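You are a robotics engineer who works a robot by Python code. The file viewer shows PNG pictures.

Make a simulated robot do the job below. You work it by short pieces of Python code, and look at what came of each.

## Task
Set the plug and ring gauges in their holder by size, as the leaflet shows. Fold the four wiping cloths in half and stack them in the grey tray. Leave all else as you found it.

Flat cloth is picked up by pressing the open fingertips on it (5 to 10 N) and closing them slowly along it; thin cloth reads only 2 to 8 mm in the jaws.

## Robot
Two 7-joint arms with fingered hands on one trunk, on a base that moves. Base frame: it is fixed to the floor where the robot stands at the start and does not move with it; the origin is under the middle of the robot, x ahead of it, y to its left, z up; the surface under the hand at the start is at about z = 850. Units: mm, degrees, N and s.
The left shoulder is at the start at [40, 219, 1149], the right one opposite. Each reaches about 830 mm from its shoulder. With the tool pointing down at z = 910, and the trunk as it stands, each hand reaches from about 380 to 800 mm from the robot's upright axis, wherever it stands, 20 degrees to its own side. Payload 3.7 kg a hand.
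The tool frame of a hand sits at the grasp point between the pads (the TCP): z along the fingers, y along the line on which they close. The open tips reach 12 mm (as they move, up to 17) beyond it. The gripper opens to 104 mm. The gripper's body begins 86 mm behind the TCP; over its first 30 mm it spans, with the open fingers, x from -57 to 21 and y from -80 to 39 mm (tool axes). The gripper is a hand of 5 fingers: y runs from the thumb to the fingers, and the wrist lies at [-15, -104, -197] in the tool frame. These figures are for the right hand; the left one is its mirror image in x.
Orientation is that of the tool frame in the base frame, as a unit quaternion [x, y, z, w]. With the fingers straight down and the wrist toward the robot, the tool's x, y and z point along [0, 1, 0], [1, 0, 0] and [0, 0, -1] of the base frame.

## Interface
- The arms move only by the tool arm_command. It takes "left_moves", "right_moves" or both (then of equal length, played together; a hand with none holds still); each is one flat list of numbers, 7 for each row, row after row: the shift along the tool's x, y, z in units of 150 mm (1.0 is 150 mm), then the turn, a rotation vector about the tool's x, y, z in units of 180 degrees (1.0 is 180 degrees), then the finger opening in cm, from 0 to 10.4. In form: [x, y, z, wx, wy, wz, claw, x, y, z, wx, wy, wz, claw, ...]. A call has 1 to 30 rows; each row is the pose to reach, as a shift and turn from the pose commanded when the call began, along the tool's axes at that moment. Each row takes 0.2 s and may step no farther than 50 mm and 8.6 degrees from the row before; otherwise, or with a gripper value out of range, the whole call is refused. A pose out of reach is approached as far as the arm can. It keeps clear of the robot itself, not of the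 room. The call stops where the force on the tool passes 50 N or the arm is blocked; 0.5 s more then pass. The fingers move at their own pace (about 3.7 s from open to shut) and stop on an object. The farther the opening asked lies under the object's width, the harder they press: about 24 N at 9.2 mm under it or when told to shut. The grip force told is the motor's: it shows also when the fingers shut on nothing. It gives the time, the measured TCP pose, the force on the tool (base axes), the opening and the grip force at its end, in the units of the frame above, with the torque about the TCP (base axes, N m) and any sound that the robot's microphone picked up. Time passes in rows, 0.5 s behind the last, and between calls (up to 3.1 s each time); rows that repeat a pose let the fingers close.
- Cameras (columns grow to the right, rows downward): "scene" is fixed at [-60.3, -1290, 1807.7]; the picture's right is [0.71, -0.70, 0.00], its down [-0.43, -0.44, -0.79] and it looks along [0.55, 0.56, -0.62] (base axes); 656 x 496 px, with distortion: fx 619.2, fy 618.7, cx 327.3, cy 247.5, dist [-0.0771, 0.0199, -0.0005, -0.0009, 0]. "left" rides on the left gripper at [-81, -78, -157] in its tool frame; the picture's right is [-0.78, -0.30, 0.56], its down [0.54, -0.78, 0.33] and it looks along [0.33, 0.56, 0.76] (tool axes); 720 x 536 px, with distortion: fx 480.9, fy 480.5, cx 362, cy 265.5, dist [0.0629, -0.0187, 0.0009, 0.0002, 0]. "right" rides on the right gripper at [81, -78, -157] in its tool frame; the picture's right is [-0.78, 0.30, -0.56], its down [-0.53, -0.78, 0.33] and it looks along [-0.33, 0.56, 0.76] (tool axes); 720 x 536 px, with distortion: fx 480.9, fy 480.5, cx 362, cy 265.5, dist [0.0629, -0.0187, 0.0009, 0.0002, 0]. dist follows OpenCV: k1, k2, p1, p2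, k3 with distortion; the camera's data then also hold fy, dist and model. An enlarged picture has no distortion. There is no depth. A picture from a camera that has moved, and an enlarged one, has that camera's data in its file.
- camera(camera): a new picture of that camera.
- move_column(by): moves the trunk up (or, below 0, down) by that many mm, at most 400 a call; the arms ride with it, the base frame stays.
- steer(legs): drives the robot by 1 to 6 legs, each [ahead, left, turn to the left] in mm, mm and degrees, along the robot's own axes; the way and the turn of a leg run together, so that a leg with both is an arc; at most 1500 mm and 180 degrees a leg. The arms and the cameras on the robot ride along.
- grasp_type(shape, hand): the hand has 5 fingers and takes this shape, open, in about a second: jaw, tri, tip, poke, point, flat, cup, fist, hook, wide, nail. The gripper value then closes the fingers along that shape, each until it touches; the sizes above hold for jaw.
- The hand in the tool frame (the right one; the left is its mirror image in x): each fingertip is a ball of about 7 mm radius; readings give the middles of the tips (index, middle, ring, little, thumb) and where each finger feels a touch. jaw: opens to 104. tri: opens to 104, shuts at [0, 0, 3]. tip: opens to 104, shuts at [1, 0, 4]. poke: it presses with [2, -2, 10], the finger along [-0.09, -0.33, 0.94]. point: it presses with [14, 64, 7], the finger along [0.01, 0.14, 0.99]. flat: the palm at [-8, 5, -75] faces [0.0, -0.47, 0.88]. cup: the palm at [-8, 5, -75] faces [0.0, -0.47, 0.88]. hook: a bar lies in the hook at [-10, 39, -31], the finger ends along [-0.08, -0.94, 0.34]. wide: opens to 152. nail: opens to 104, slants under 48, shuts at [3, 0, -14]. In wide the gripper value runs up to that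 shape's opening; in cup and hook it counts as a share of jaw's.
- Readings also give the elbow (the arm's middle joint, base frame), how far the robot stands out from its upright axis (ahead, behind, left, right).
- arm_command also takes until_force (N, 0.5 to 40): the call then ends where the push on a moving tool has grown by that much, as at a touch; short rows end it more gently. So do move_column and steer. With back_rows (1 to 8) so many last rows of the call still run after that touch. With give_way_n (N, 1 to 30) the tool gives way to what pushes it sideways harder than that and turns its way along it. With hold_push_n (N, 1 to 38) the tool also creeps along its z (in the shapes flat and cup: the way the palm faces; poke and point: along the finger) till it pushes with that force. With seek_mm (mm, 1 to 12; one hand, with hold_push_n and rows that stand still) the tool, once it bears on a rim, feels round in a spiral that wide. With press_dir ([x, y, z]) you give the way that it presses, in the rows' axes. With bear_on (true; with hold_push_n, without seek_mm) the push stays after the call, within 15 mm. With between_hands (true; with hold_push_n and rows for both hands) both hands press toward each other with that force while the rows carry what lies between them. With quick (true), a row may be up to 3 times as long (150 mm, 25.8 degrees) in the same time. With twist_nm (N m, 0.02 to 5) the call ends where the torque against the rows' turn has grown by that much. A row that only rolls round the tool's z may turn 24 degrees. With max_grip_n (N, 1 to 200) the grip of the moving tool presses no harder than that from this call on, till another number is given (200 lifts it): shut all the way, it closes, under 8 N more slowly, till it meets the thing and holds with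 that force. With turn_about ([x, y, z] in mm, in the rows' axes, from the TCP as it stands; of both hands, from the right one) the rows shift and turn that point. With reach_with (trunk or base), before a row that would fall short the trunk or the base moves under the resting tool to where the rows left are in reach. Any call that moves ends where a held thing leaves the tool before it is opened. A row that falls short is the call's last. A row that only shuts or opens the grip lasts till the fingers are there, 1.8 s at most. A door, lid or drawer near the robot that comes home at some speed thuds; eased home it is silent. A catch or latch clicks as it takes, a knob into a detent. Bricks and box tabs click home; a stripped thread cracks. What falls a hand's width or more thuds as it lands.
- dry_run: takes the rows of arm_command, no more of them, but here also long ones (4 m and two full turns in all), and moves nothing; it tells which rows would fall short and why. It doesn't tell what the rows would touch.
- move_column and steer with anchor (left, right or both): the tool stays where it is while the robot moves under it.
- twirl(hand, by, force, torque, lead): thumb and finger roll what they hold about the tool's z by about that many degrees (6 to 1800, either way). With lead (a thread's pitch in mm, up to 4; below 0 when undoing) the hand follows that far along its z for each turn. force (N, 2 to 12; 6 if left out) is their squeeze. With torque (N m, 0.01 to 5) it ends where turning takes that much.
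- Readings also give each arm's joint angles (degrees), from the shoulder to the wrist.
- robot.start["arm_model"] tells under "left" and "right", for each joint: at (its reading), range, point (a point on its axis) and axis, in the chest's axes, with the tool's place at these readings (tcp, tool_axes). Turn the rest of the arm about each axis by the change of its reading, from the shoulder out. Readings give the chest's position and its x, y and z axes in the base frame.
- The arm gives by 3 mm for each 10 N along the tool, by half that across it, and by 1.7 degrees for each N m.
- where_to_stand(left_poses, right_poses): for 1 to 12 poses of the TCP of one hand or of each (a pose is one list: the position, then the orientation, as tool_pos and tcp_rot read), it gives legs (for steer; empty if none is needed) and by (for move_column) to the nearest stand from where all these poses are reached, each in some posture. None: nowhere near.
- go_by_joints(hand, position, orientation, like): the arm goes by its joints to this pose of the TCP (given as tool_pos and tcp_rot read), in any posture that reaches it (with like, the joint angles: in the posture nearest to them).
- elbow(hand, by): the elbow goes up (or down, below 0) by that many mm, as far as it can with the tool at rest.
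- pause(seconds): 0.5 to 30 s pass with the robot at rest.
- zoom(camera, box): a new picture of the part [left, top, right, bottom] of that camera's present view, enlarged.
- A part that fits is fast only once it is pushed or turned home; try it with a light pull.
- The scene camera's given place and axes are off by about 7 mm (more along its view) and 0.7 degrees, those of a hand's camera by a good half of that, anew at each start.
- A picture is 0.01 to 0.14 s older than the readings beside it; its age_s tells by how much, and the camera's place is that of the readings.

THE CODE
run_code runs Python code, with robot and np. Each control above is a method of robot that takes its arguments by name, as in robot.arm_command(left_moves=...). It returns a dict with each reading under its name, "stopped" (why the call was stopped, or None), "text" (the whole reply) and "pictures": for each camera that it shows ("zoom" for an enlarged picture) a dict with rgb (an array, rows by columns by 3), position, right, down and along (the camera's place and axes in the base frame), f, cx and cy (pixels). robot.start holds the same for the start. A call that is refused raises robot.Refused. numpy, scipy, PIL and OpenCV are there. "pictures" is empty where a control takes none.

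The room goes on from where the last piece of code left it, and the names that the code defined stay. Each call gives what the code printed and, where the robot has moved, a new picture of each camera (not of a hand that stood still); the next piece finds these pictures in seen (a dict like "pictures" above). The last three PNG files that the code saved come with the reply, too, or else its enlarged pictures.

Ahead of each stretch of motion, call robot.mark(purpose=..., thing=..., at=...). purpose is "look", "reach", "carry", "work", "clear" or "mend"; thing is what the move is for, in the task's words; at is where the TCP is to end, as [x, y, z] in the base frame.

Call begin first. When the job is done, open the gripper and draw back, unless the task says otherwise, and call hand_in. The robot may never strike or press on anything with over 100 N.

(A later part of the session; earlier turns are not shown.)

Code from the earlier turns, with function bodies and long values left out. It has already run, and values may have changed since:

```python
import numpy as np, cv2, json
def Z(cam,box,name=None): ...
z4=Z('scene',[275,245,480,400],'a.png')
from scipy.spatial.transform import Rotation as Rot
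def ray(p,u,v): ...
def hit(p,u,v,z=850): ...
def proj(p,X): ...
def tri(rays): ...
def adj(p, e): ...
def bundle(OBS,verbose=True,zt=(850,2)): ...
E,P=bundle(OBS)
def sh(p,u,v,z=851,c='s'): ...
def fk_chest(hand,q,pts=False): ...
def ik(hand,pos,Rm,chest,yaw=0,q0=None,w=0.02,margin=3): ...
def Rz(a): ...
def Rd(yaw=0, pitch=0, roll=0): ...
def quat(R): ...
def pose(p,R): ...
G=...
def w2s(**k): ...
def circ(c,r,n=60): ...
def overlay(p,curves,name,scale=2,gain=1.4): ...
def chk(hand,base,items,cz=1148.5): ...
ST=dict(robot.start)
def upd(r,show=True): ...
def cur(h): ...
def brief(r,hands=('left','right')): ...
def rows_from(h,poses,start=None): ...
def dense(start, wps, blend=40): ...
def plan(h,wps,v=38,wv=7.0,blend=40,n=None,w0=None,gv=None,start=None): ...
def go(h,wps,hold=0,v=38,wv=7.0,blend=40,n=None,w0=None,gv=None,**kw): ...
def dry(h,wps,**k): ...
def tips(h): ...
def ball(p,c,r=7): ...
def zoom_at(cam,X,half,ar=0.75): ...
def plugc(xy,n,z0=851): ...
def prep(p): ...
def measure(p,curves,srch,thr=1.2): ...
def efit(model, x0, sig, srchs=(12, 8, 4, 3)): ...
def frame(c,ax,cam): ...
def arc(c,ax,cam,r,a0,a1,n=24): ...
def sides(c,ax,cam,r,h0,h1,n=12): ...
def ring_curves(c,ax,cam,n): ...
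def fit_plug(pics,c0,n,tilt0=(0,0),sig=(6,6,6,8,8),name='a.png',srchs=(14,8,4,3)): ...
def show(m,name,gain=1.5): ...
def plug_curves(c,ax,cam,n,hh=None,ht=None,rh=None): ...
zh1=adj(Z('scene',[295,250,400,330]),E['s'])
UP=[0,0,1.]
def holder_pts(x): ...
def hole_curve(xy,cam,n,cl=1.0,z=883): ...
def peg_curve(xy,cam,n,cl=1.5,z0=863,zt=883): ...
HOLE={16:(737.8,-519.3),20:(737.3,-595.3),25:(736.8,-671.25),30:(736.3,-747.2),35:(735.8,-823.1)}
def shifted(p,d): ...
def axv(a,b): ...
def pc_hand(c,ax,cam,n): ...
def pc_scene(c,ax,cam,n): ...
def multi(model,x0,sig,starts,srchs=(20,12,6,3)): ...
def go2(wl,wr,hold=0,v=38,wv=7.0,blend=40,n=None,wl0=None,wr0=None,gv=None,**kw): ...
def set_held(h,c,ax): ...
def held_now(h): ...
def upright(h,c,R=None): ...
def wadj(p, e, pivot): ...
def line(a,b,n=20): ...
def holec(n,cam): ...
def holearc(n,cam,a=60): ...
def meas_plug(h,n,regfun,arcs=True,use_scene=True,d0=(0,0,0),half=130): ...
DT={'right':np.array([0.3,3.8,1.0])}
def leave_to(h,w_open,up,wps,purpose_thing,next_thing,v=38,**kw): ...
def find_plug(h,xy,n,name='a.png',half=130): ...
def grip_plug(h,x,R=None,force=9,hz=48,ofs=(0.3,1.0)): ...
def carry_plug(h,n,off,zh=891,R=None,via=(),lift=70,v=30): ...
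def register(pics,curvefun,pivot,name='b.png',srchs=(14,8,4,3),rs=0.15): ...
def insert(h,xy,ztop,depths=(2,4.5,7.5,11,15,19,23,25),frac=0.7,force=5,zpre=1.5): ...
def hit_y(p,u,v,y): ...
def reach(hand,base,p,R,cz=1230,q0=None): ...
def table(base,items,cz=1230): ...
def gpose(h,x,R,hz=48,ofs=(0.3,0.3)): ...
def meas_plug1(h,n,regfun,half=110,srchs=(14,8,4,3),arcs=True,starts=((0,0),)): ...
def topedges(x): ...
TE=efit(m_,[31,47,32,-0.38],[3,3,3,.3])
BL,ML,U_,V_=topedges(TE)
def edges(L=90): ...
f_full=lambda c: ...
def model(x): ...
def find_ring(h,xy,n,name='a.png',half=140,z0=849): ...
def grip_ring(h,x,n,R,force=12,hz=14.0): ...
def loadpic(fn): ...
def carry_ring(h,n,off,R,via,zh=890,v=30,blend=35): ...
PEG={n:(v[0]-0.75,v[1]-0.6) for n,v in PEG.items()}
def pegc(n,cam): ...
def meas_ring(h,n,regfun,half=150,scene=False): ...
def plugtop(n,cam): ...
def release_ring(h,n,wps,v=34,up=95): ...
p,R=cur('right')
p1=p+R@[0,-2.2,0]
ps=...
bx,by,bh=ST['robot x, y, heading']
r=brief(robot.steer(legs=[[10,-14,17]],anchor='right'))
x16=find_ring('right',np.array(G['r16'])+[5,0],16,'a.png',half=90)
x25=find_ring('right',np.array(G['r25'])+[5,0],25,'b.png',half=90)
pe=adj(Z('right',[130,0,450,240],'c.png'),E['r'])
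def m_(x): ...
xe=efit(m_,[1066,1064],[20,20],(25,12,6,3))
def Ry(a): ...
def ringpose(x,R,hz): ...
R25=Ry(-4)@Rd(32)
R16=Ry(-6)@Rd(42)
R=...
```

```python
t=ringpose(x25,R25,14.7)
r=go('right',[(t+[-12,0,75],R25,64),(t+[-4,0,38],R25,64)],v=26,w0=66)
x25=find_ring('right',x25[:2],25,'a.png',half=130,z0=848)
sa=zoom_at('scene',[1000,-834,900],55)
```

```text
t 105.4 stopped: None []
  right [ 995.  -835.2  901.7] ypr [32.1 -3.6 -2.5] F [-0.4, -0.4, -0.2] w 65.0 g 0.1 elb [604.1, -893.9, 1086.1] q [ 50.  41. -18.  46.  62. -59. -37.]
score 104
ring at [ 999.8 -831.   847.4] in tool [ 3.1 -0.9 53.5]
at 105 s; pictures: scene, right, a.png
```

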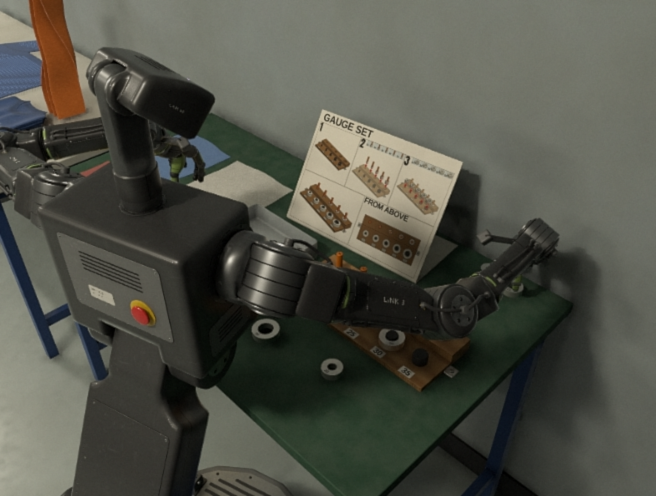

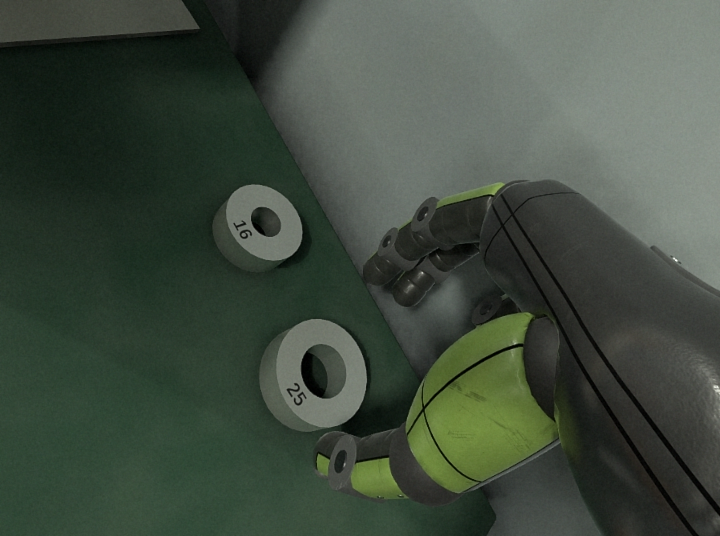

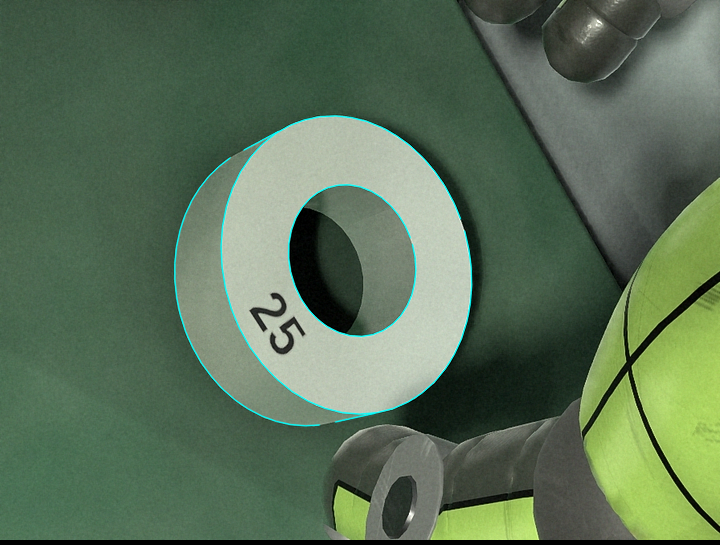

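```python
r=grip_ring('right',x25,25,R25,hz=14.7)
```

```text
t 109.0 stopped: None []
  right [ 996.6 -832.9  864.3] ypr [32.1 -3.2 -1.9] F [-1.7, -1.3, 3.2] w 37.8 g 12.3 elb [611.0, -875.9, 1081.9] q [ 51.  38. -18.  37.  62. -55. -44.]
[ 997.1 -832.7  861.9] [[8.4, 21.0, 4.0], [-7.6, 21.1, 3.8], [-25.1, -6.8, -63.5], [-36.1, -7.2, -68.8], [0.3, -36.2, 3.2]] [[7.8, 16.2, 4.3], [-7.5, 16.9, 3.0], None, None, [-0.3, -32.0, 4.8]]
at 109 s; pictures: scene, right
```

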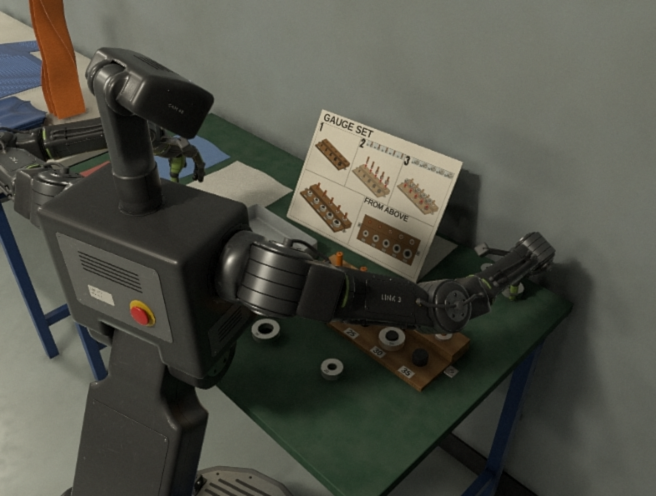

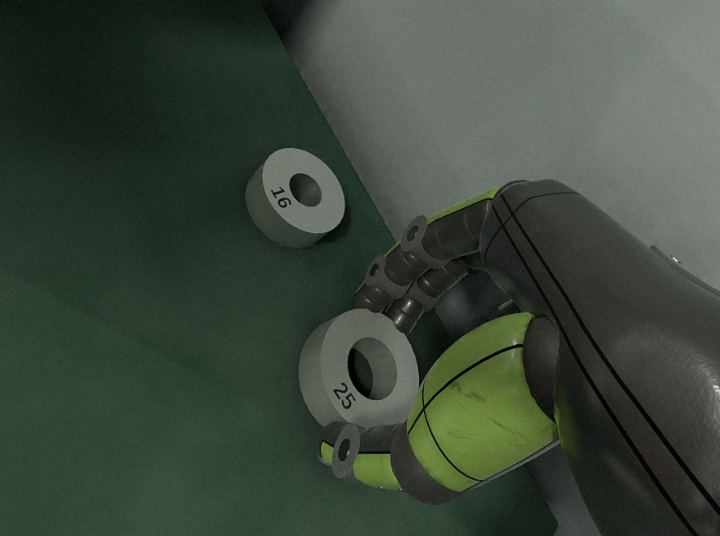

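```python
xx=find_ring('right',x25[:2]+(R25@[0,-6.5,0])[:2],25,'a.png',half=130,z0=849)
set_held('right',xx,UP)
p,R=cur('right')
carry_ring('right',25,np.array([4.2,3.1,-2.9]),Rd(48),[(p+[-8,0,70],R,0),([880,-790,972],Rd(38),0),([735,-700,978],Rd(45),0)])
x=meas_ring('right',25,lambda c:pegc(20,c)+pegc(16,c)+plugtop(20,c)+plugtop(16,c))
```

```text
score 82
ring at [ 997.  -833.4  847.4] in tool [-0.4 -4.7 15.9]
every row is in reach
t 113.9 stopped: None []
  right [ 667.5 -666.5  901.7] ypr [48.1 -3.1 -1.9] F [-0.3, -0.2, -1.9] w 37.2 g 12.1 elb [439.0, -1001.0, 1042.1] q [ -3.  55. -14. 134.  42. -64.  13.]
[[8.4, 21.0, 4.0], [-8.7, 21.4, 4.2], [-24.8, -4.8, -66.0], [-36.8, -4.9, -69.6], [0.3, -34.8, 3.3]] [[6.9, 17.0, 3.2], [-7.7, 16.8, 3.1], None, None, [-1.0, -29.8, 2.5]]
  fit n 152 inl 152 med 0.27
  reg [-0.49, 0.23, -0.96, 0.41, 0.21, 0.24]
score 87
ring [ 663.3 -669.7  886.5    0.3    0.3] offset [-0.02, 1.11] expected [ 663.3 -669.8  886.7] REG [-4.7 -2.9  1.9  0.4  0.2  0.2]
at 114 s; pictures: scene, right, b.png, a.png
```

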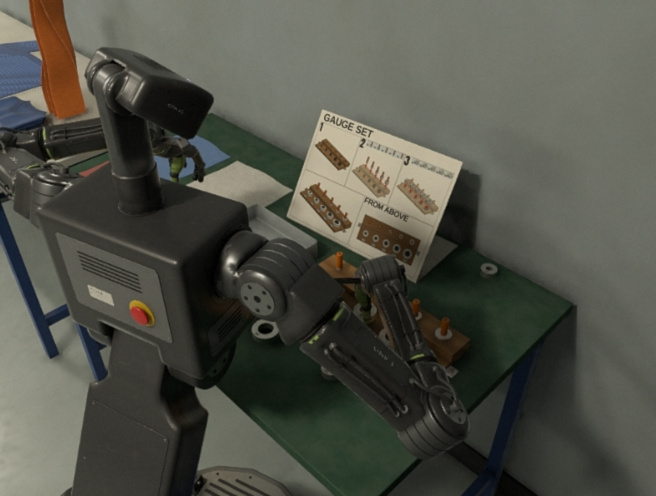

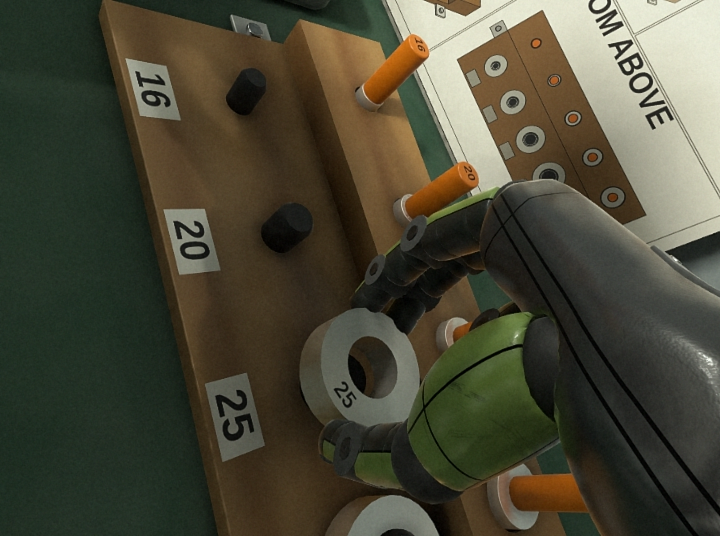

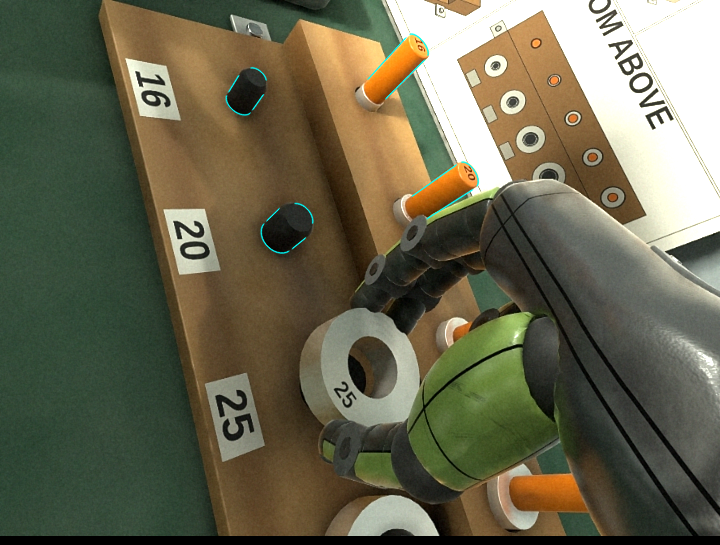

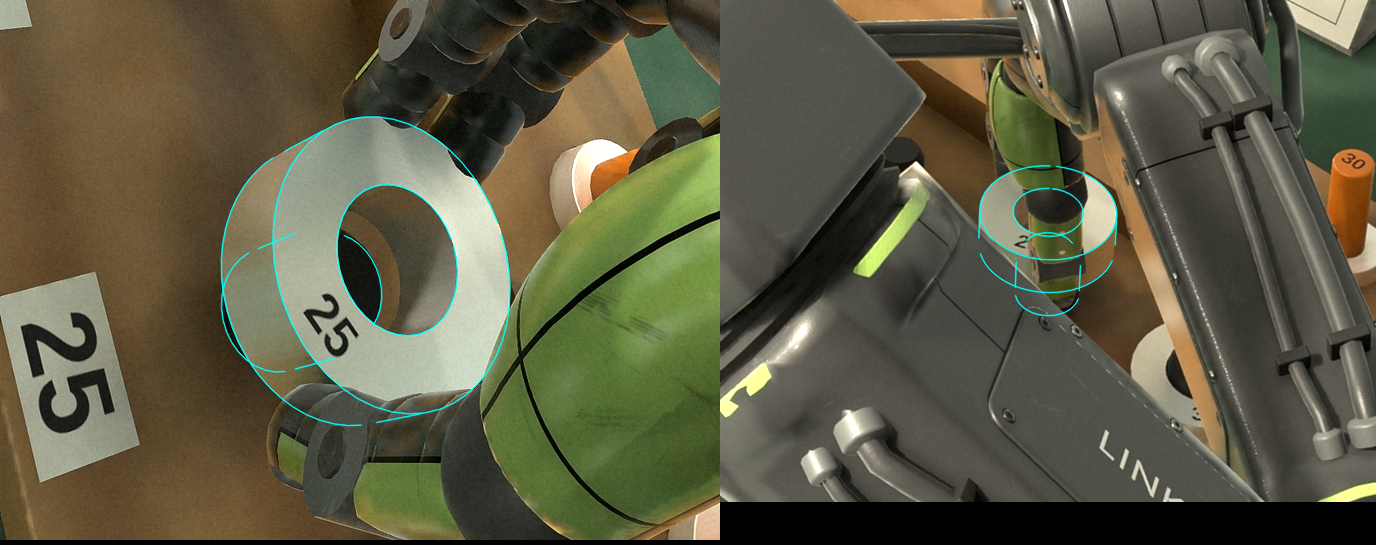

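```python
p,R=cur('right');p=p+[0,-0.9,0]
r=brief(robot.arm_command(right_moves=rows_from('right',[(p-[0,0,d],R,0) for d in(1.5,4,6.5,9.5,13,17,20.5,23,24.5)]),until_force=5),('right',))
print(held_now('right')[0],ST['right_fingertips'],r.get('right_touch'))
```

```text
t 116.1 stopped: None []
  right [ 667.8 -666.9  876.7] ypr [48.1 -3.  -1.9] F [0.1, -0.5, -1.3] w 37.2 g 12.0 elb [431.1, -998.0, 1035.1] q [ -6.  53. -15. 131.  40. -60.  12.]
[ 663.6 -670.1  861.5] [[8.4, 21.0, 4.0], [-8.7, 21.4, 4.2], [-24.8, -4.8, -66.0], [-36.8, -4.9, -69.6], [0.3, -34.8, 3.3]] [[7.2, 16.9, 3.4], [-7.9, 17.1, 2.7], None, None, [-1.1, -29.5, 3.1]]
at 116 s; pictures: scene, right
```

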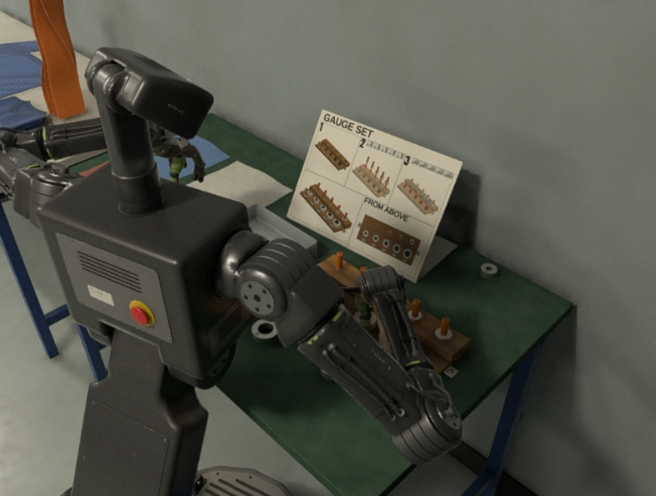

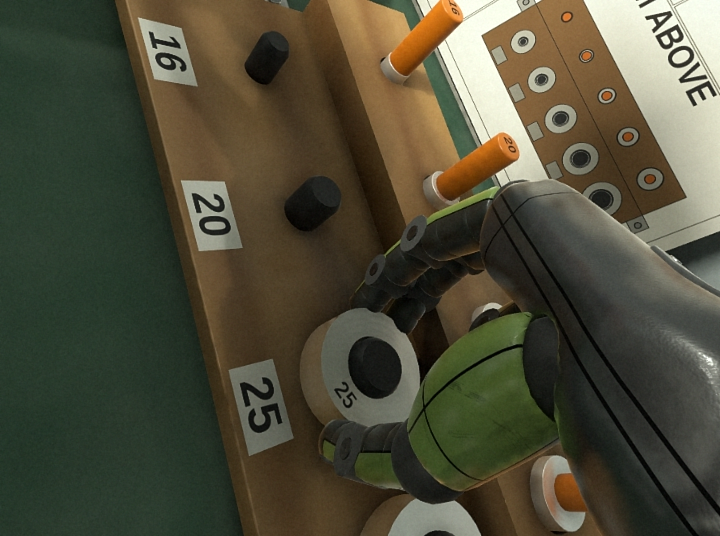

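```python
def release_rows(h,w,shift):
    p,R=cur(h);p1=p+R@[0,shift,0]
    return [(p,R,w),(p+R@[0,shift*0.35,0],R,w),(p+R@[0,shift*0.7,0],R,w),(p1,R,w)][1:]+[(p1+[0,0,1.5],R,w)],p1+[0,0,1.5],R
ps,p1,R=release_rows('right',55,-5)
robot.mark(purpose='clear',thing='ring gauge 25',at=(p1+[0,0,95]).tolist())
t=ringpose([1013.2,-756.8,847.5],R16,15)
ps+=plan('right',[(p1+[0,0,100],R,55),([860,-775,978],Rd(44),54)],v=34,w0=55,blend=30,start=(p1,R))
brief(robot.arm_command(right_moves=rows_from('right',ps)),('right',))
robot.mark(purpose='reach',thing='ring gauge 16',at=t.tolist())
r=go('right',[(t+[-30,-4,85],R16,53),(t+[-7,0,38],R16,53)],v=28,w0=54)
x16=find_ring('right',[1013.2,-756.8],16,'a.png',half=130,z0=848)
sa=zoom_at('scene',[1010,-760,900],55)
```

```text
t 119.7 stopped: None []
  right [ 859.6 -776.2  978.5] ypr [44.1  0.   0.1] F [-0.1, 0.1, -0.1] w 54.6 g 0.0 elb [537.9, -975.0, 1086.8] q [ 32.  57. -15.  92.  71. -74. -16.]
t 122.0 stopped: None []
  right [1004.3 -759.4  900.4] ypr [42.1 -4.5 -4. ] F [-0.2, -0.2, -0.2] w 53.5 g 0.2 elb [621.0, -859.2, 1087.9] q [ 54.  35. -23.  43.  63. -58. -43.]
score 107
ring at [1012.8 -755.8  847.5] in tool [ 0.4  0.7 52.5]
at 122 s; pictures: scene, right, a.png
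```

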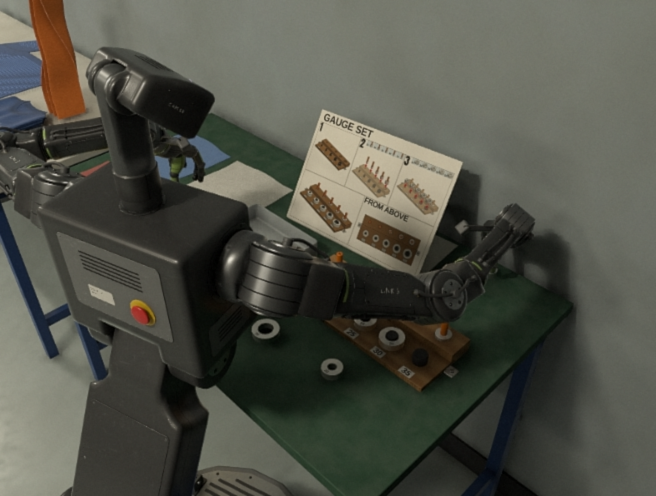

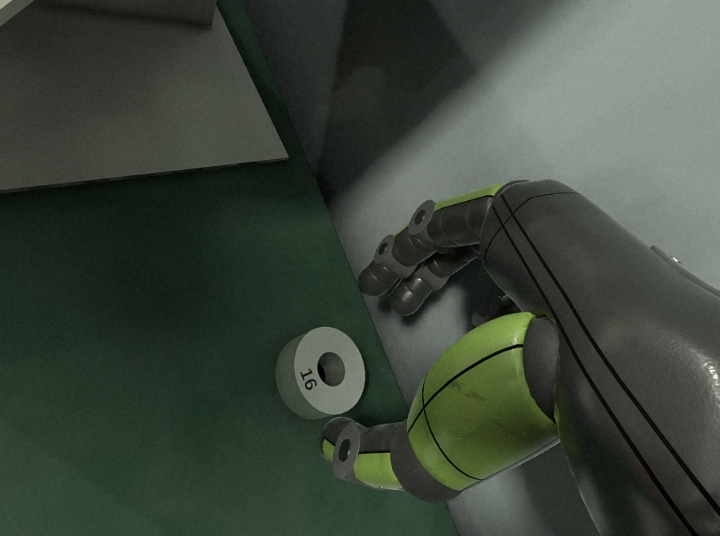

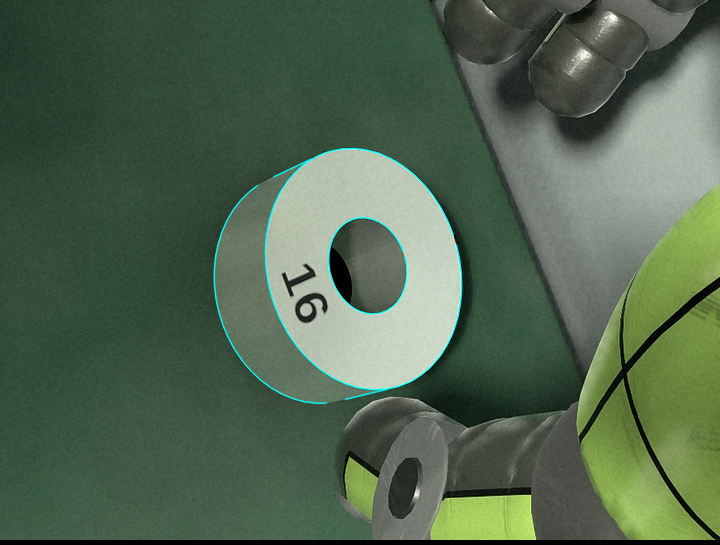

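```python
t=ringpose(x16,R16,15.6)+R16@[0,-1,0]
ps=plan('right',[(t+[-2,0,20],R16,53),(t,R16,52)],v=15,w0=53)+[(t,R16,0)]*2
r=brief(robot.arm_command(right_moves=rows_from('right',ps),max_grip_n=11),('right',))
print(t,ST['right_fingertips'],r.get('right_touch'))
xx=find_ring('right',x16[:2],16,'a.png',half=130,z0=847.5)
set_held('right',xx,UP)
```

```text
t 125.4 stopped: None []
  right [1010.  -758.6  864.8] ypr [42.1 -4.5 -4. ] F [-1.1, -0.3, 3.2] w 31.1 g 11.2 elb [629.1, -838.1, 1089.9] q [ 56.  31. -22.  32.  64. -54. -52.]
[1009.6 -758.7  862.8] [[9.1, 19.2, 4.7], [-8.8, 16.4, 2.9], [-23.4, -8.4, -61.4], [-36.0, -6.6, -68.7], [-0.6, -30.8, 3.4]] [[8.6, 13.6, 2.6], [-5.5, 13.6, 2.4], None, None, [1.2, -25.8, 5.5]]
score 92
ring at [1009.8 -756.8  847.7] in tool [ 2.3 -4.1 16. ]
at 125 s; pictures: scene, right, a.png
```

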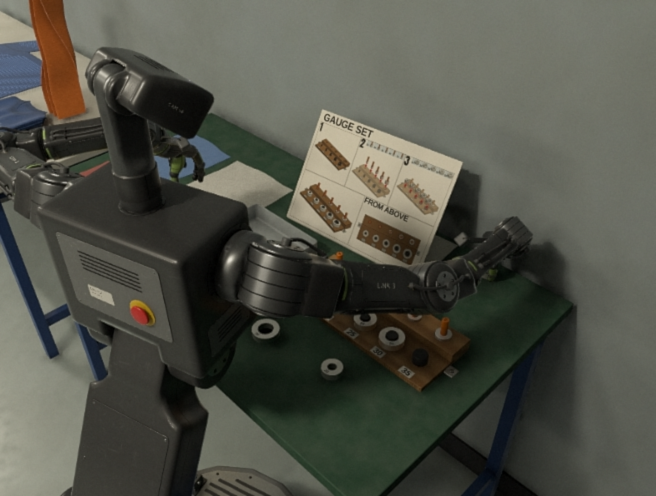

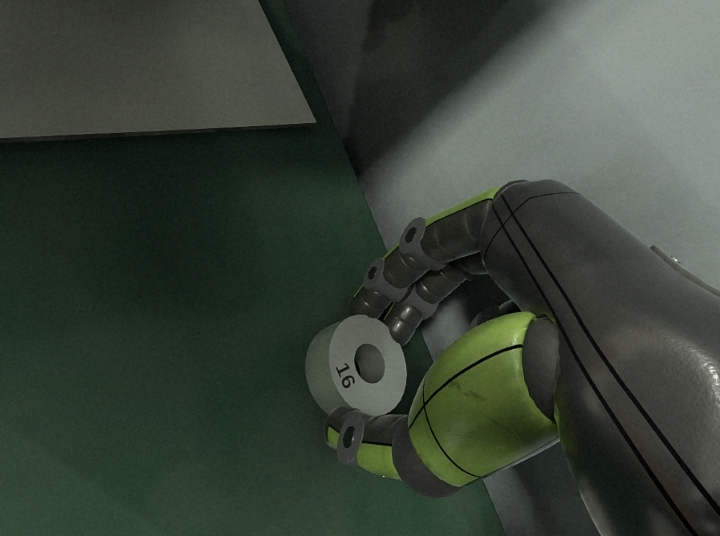

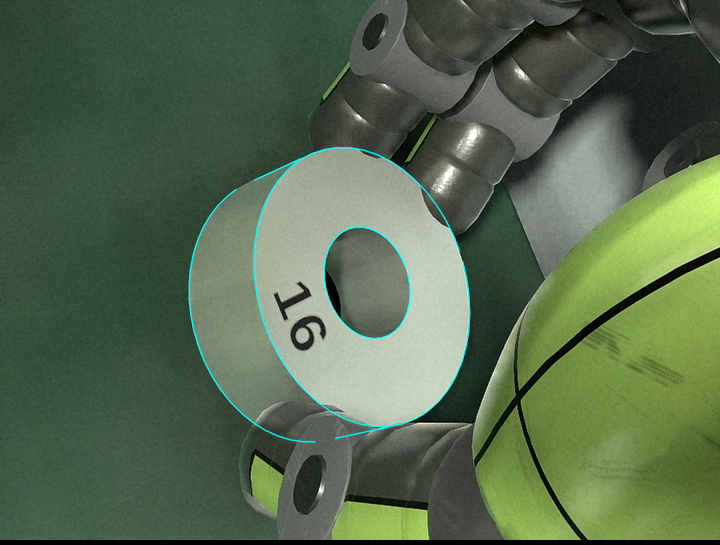

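```python
robot.mark(purpose='carry',thing='ring gauge 16',at=[668,-516,878])
p,R=cur('right')
r=go('right',[(p+[-4,0,24],R,0)],v=10)
print(ST['right_fingertips'],r.get('right_touch'))
c0,a0=held_now('right');pp=adj(zoom_at('right',c0,130),E['r']);prep(pp)
def model(x): return [(pp,ring_curves(x[:3],axv(x[3],x[4]),pp['position'],16))]
x=multi(model,[*c0,0,0],[5,5,2,8,8],[np.zeros(5),[0,0,0,5,5],[0,0,-2,5,5]]);show(model(x),'a.png');print(x,c0)
```

```text
t 127.5 stopped: None []
  right [1005.2 -758.1  887.6] ypr [42.  -4.5 -4. ] F [-0.4, 0.1, -2.0] w 31.1 g 10.5 elb [621.0, -853.8, 1085.0] q [ 54.  34. -23.  41.  63. -57. -45.]
[[9.1, 19.2, 4.7], [-8.8, 16.4, 2.9], [-25.4, -4.6, -66.4], [-37.0, -5.2, -70.3], [1.5, -29.9, 2.7]] [[8.1, 13.8, 4.1], [-6.2, 13.2, 3.3], None, None, [0.6, -23.9, 2.8]]
score 94
[1004.8 -756.2  870.2   -0.5   -0.2] [1005.  -756.3  870.5]
at 127 s; pictures: scene, right, a.png
```

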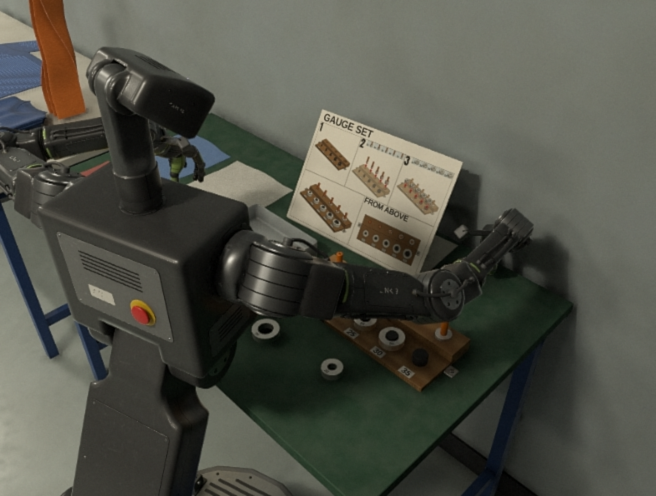

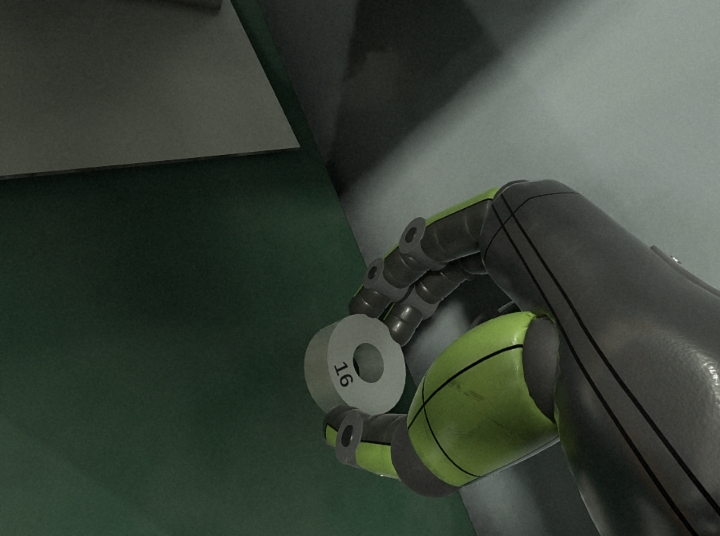

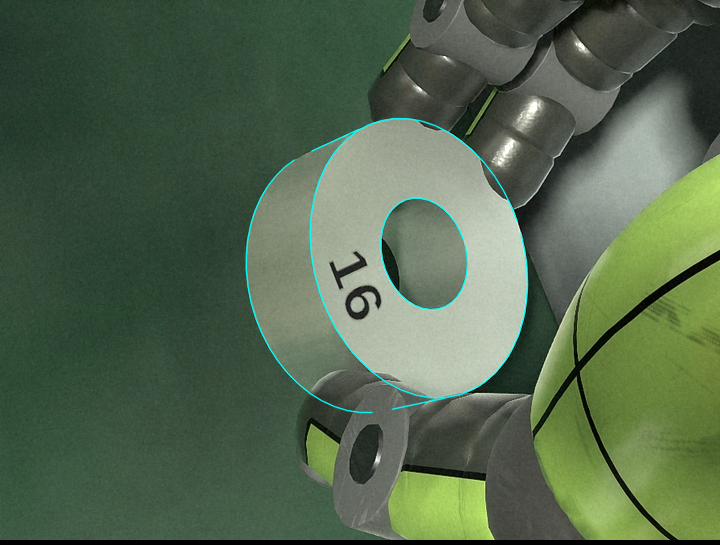

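```python
set_held('right',x[:3],axv(x[3],x[4]))
p,R=cur('right')
carry_ring('right',16,np.array([4.7,2.7,-1.5]),Ry(-6)@Rd(48),[(p+[-20,-4,88],R,0),([850,-755,980],R,0),([715,-600,982],R,0)],zh=891)
print(ST['right_elbow'])
```

```text
every row is in reach
t 132.6 stopped: None []
  right [ 669.6 -518.5  905.6] ypr [48.4 -4.  -3.8] F [-0.3, 0.2, -1.4] w 30.8 g 11.4 elb [521.0, -871.0, 982.9] q [ 24.  32. -43. 127.  22. -80.  25.]
[[9.1, 19.2, 4.7], [-6.9, 17.5, 3.9], [-25.4, -4.6, -66.4], [-37.0, -5.2, -70.3], [0.2, -29.7, 2.8]] [[8.1, 14.7, 3.1], [-6.2, 13.0, 3.6], None, None, [-0.3, -23.8, 2.8]]
[521.0, -871.0, 982.9]
at 133 s; pictures: scene, right
```

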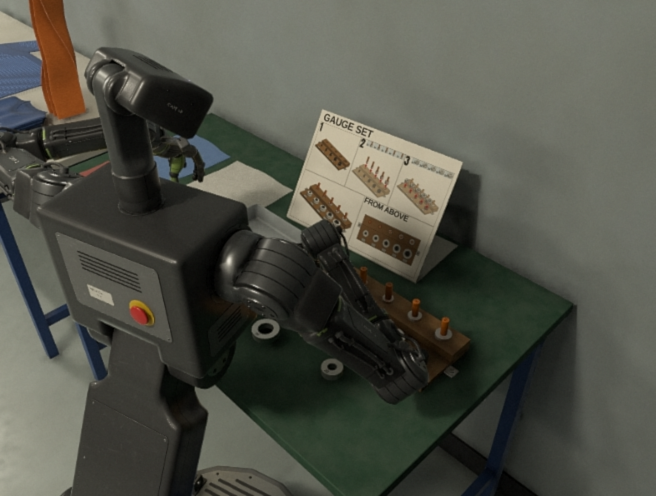

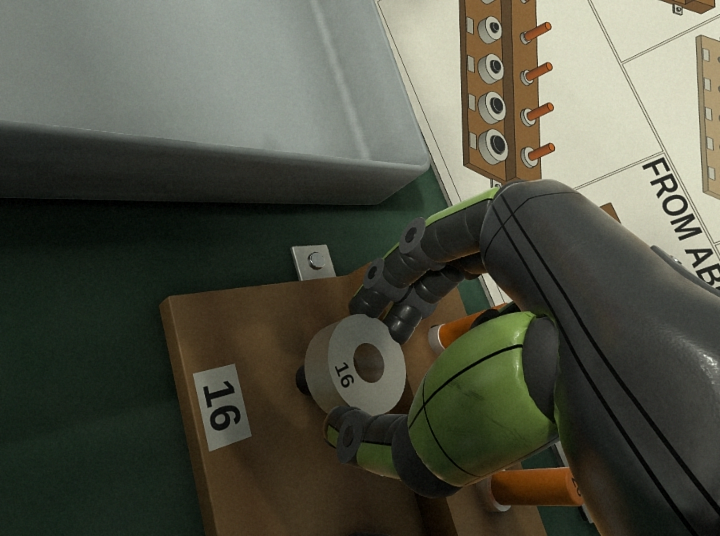

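```python
def rect(c,a,b,z,m=2):
    c=np.array([c[0],c[1],z]);P=[c+sx*a*U_+sy*b*V_ for sx,sy in((-1,-1),(1,-1),(1,1),(-1,1))]
    return [line(P[i]+(P[(i+1)%4]-P[i])*.1,P[i]+(P[(i+1)%4]-P[i])*.9,8) for i in range(4)]
c0=sh(z4,89.5,173.5,863.3);print(c0)
LB=efit(lambda x:[(zh1,rect(x[:2],x[2],x[3],863.3))],[*c0[:2],9,15],[3,3,3,3],(8,4,3));print(LB)
zfl=adj(z4,E['s']);o16=np.array([*HOLE[16],863.])
def lowedges(x,L=110): 
    F=o16-U_*x[0]+V_*TE[1];return [line(F-V_*4,F-V_*L),line(F+U_*4,F+U_*55,10)]
FE=efit(lambda x:[(zfl,lowedges(x))],[128],[3],(5,3));print(FE)
x=meas_ring('right',16,lambda c:rect(LB[:2],LB[2],LB[3],863.3)+lowedges(FE,85)+plugtop(20,c)[:2]+[arc([*PEG[16],863],UP,c,7.1,-70,70,12)])
```

```text
[ 621.4 -519.4  863.3]
  fit n 32 inl 32 med 0.02
[ 621.5 -518.8    9.    15.1]
  fit n 30 inl 30 med 0.06
[128.8]
  fit n 98 inl 97 med 0.26
  reg [-1.66, -0.76, 2.86, 0.15, 0.05, 0.12]
score 97
ring [ 662.7 -520.5  893.     0.5   -0.3] offset [-1.55, -1.74] expected [ 662.4 -520.4  893. ] REG [-6.4 -3.7  4.8  0.1  0.1  0.1]
at 133 s; pictures: b.png, a.png
```

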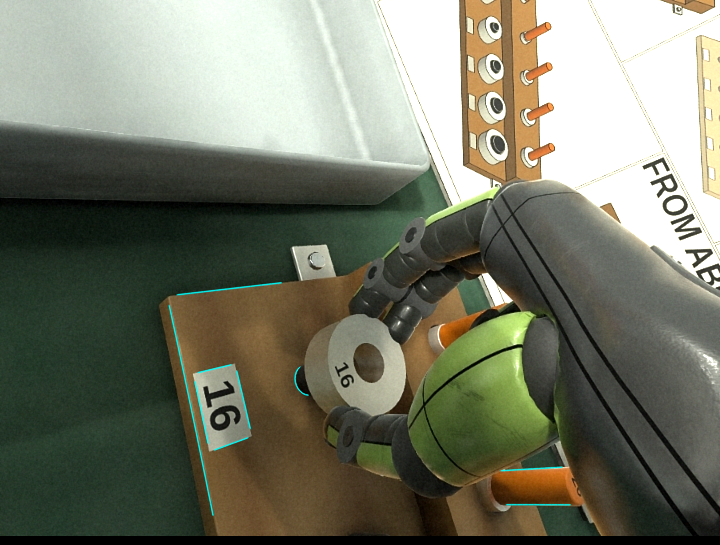

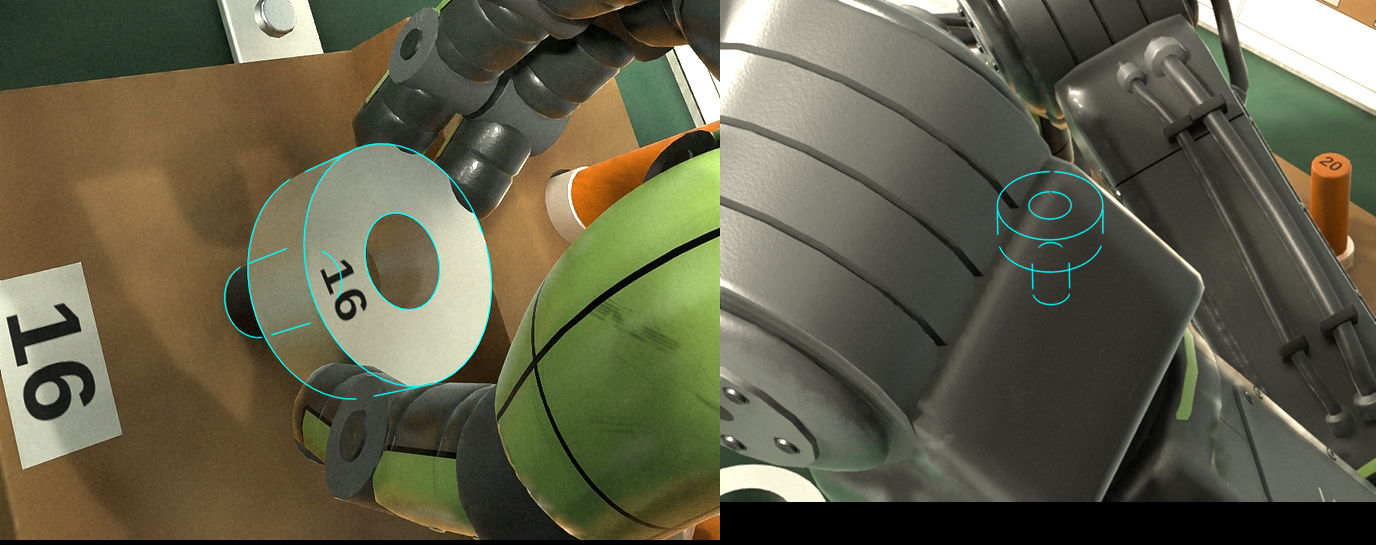

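```python
sa=insert('right',PEG[16],884,depths=(2,4.5,7.5,11,15,19,22,24),force=4,frac=0.3)
```

```text
t 135.6 stopped: stopped in row 11 (right hand): the force on the tool changed by as much as was asked; the commanded pose now lies on the row's line, as far along as the tool got []
  right [ 670.9 -516.6  876.8] ypr [48.4 -4.4 -4.4] F [0.1, -0.7, -0.1] w 30.8 g 11.3 elb [508.0, -873.9, 976.0] q [ 21.  32. -45. 124.  19. -75.  24.]
foot [ 664.2 -518.7  864.1] [[9.1, 19.2, 4.7], [-6.9, 17.5, 3.9], [-25.4, -4.6, -66.4], [-37.0, -5.2, -70.3], [0.2, -29.7, 2.8]] [[8.3, 13.7, 3.2], [-6.6, 12.8, 2.4], None, None, [1.0, -23.9, 2.9]]
at 136 s; pictures: scene, right, 255_zoom.png
```

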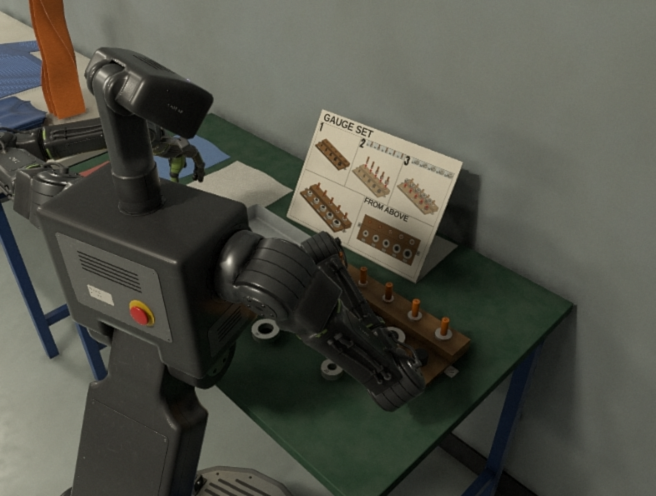

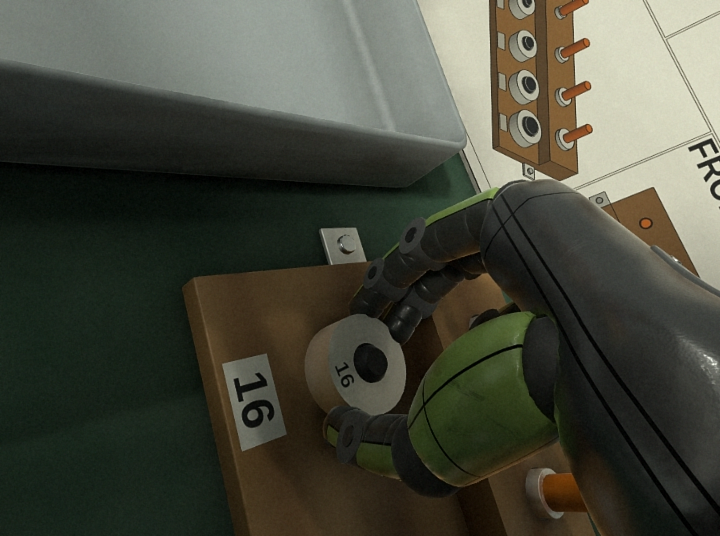

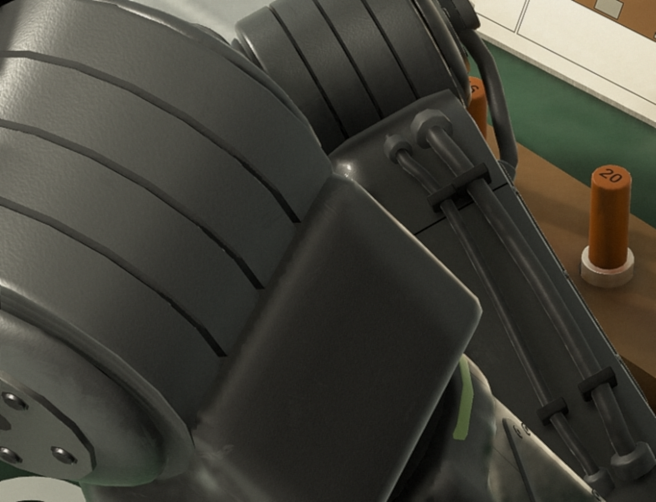

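```python
ps,p1,R=release_rows('right',48,-4)
robot.mark(purpose='clear',thing='ring gauge 16',at=(p1+[0,0,70]).tolist())
ps+=plan('right',[(p1+[-2,0,35],R,50),(p1+[-4,6,72],Rd(55),76)],v=26,w0=48,blend=30,start=(p1,R))
brief(robot.arm_command(right_moves=rows_from('right',ps)),('right',))
def drive_to(x,y,hd,**kw):
    bx,by,bh=ST['robot x, y, heading'];dh=hd-bh;a=np.radians(dh)/2
    d=Rz(-(bh+dh/2))[:2,:2]@np.array([x-bx,y-by])/(np.sinc(a/np.pi))
    r=brief(robot.steer(legs=[[float(d[0]),float(d[1]),float(dh)]],**kw));print('base',r['robot x, y, heading'],r['chest position']);return r
robot.mark(purpose='reach',thing='ring gauge 35',at=[500,-534,862])
r=drive_to(75,-460,0)
```

```text
t 137.8 stopped: None []
  right [ 664.9 -513.7  950.2] ypr [55.1  0.   0. ] F [0.1, -0.3, 0.1] w 76.4 g 0.1 elb [554.0, -856.0, 1002.0] q [ 32.  31. -40. 126.  39. -88.  20.]
t 140.0 stopped: None []
  left [ 531.2 -161.7 1019.9] ypr [-0.3 -0.2  0. ] F [0.1, 0.1, -0.1] w 59.6 g 0.1 elb [218.2, 58.0, 1193.0] q [ 65.  74. -64. 125.  57. -71.  52.]
  right [ 487.5 -540.   950.1] ypr [37.5  0.2  0.2] F [0.3, 0.3, -0.2] w 76.4 g 0.1 elb [279.0, -832.9, 1002.1] q [ 32.  31. -40. 126.  39. -88.  20.]
base [80.7, -466.2, -0.1] [80.2, -459.2, 1228.6]
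at 140 s; pictures: scene, right, left
```

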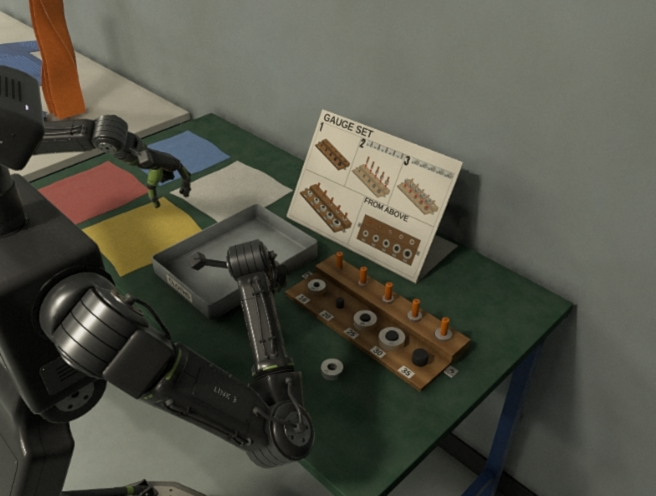

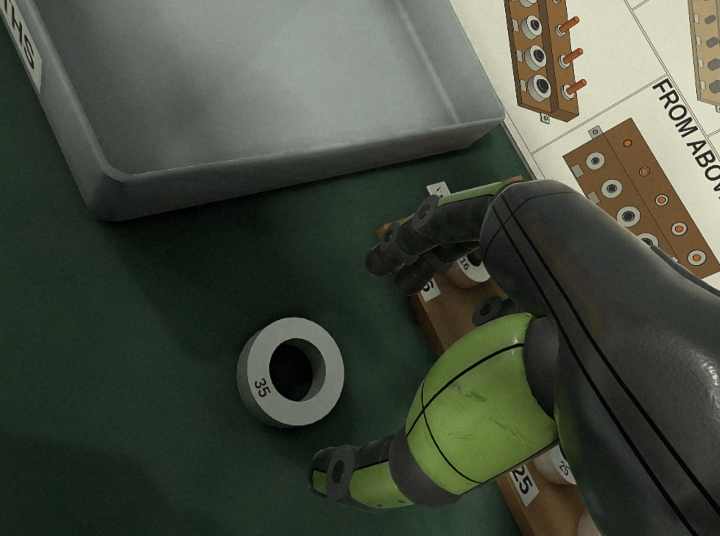

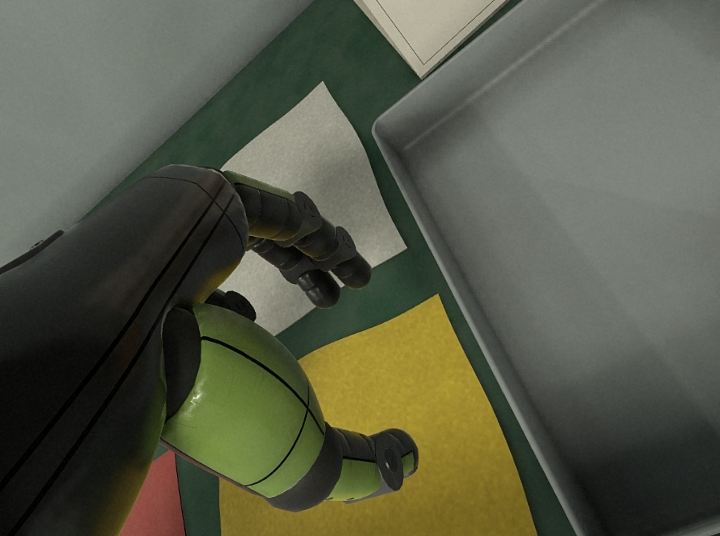

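```python
x=find_ring('right',np.array(G['r35'])+[5,3],35,'a.png',half=130,z0=848)
R=Rd(40);t=ringpose(x,R,14.0)
dry('right',[(t+[0,0,35],R,76),(t,R,74)])
ps=plan('right',[(t+[0,0,40],R,76),(t,R,74)],v=22,w0=76,blend=25)+[(t,R,0)]*2
r=brief(robot.arm_command(right_moves=rows_from('right',ps),max_grip_n=12),('right',))
print(t,ST['right_fingertips'],r.get('right_touch'))
xx=find_ring('right',x[:2],35,'a.png',half=140,z0=x[2]);set_held('right',xx,UP)
```

```text
score 106
ring at [ 503.2 -532.5  846.8] in tool [ -4.2  13.6 102.2]
5 every row is in reach
right fingertips at the last pose, as now bent (base frame): [[528.0, -499.0, 857.0], [540.0, -512.0, 857.0], [511.0, -558.0, 917.0], [518.0, -568.0, 923.0], [465.0, -564.0, 858.0]]
t 144.3 stopped: None []
  right [ 500.9 -535.3  861.6] ypr [39.9  0.   0.1] F [-0.1, -0.2, 2.7] w 49.3 g 11.7 elb [248.0, -832.0, 981.9] q [ 25.  31. -44. 116.  34. -72.  13.]
[ 500.7 -534.6  860.8] [[8.3, 28.1, 3.7], [-9.4, 29.0, 2.8], [-23.5, -7.0, -62.2], [-36.0, -7.0, -66.8], [-0.4, -37.1, 2.8]] [[9.6, 25.7, 6.9], [-5.3, 23.6, 3.0], None, None, [0.2, -33.3, 3.5]]
score 88
ring at [ 501.5 -532.6  846.9] in tool [ 1.3 -1.6 13.7]
at 144 s; pictures: scene, right, a.png
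```

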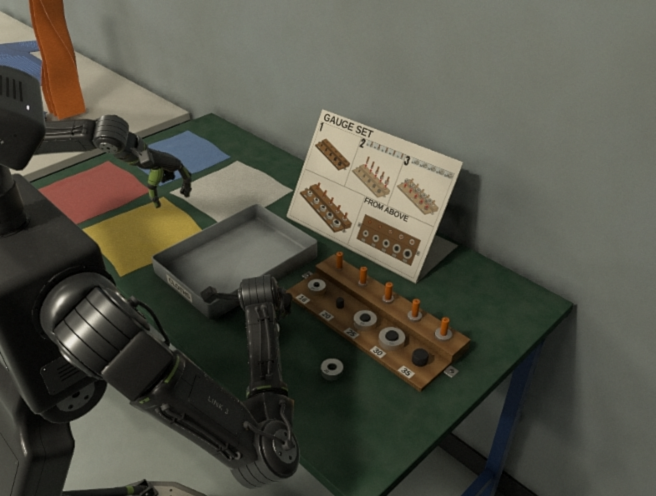

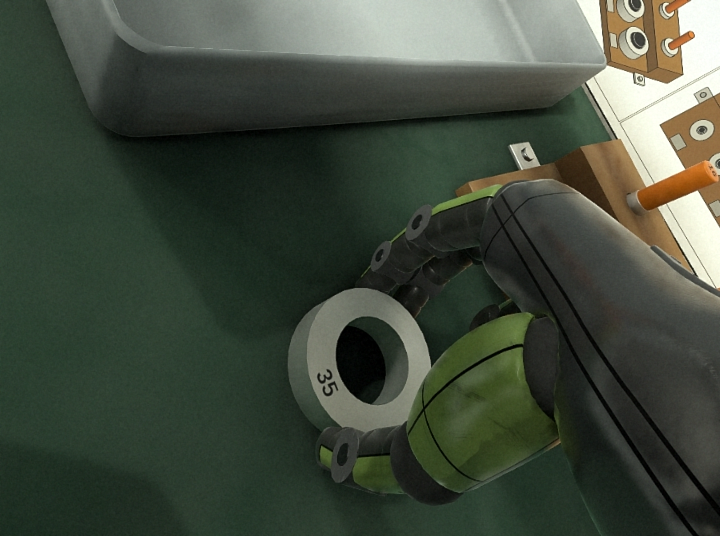

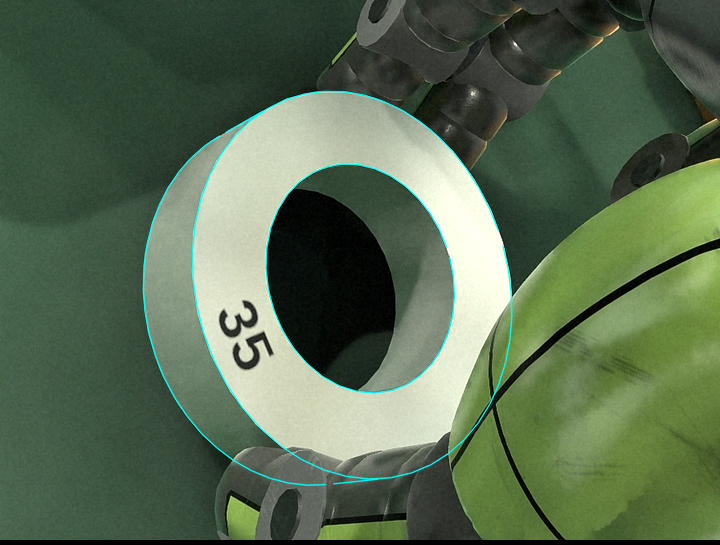

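```python
p,R=cur('right')
pt,Rt=upright('right',np.array([*PEG[35],891])+[4.2,3.0,-2.5],Rd(52))
robot.mark(purpose='carry',thing='ring gauge 35',at=(pt-[0,0,28]).tolist())
wps=[(p+[0,0,80],R,0),(pt+[-25,30,45],Rt,0),(pt+[0,0,22],Rt,0),(pt,Rt,0)]
dry('right',wps+[(pt-[0,0,28],Rt,0)])
r=go('right',wps,v=30,blend=35);print(ST['right_fingertips'],r.get('right_touch'))
def ringon(n,cam): return ring_curves([*PEG[n],863],UP,cam,n)[:2]
x=meas_ring('right',35,lambda c:plugtop(30,c)+plugtop(25,c)+[arc([*PEG[k],884],UP,c,k/2-2.9,120,240,12) for k in(30,25)]+[line(o16-U_*FE[0]-V_*130,o16-U_*FE[0]-V_*340,30)]+rect(np.array(LB[:2])-V_[:2]*303.8,LB[2],LB[3],863.3)+rect(np.array(LB[:2])-V_[:2]*227.9,LB[2],LB[3],863.3))
```

```text
14 every row is in reach
right fingertips at the last pose, as now bent (base frame): [[677.0, -793.0, 870.0], [691.0, -804.0, 871.0], [681.0, -842.0, 936.0], [690.0, -850.0, 941.0], [644.0, -851.0, 871.0]]
t 148.7 stopped: None []
  right [ 666.5 -821.6  902.7] ypr [51.9 -0.  -0.1] F [0.0, -0.4, -2.5] w 48.2 g 11.8 elb [319.9, -877.0, 1080.9] q [ 50.  40. -28.  55.  78. -76. -58.]
[[8.3, 28.1, 3.7], [-7.9, 28.6, 4.5], [-24.5, -4.4, -65.9], [-36.8, -4.6, -70.3], [-0.4, -37.1, 2.8]] [[8.8, 23.8, 3.5], [-5.5, 24.3, 3.7], None, None, [1.5, -31.6, 3.3]]
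  fit n 189 inl 184 med 0.32
  reg [3.93, -0.61, -2.66, 0.07, 0.38, -0.04]
score 87
ring [ 663.7 -823.3  889.7    1.4   -0.2] offset [1.26, -0.58] expected [ 664.1 -823.2  890.1] REG [-2.4 -4.3  2.1  0.1  0.4 -0. ]
at 149 s; pictures: scene, right, b.png, a.png
```

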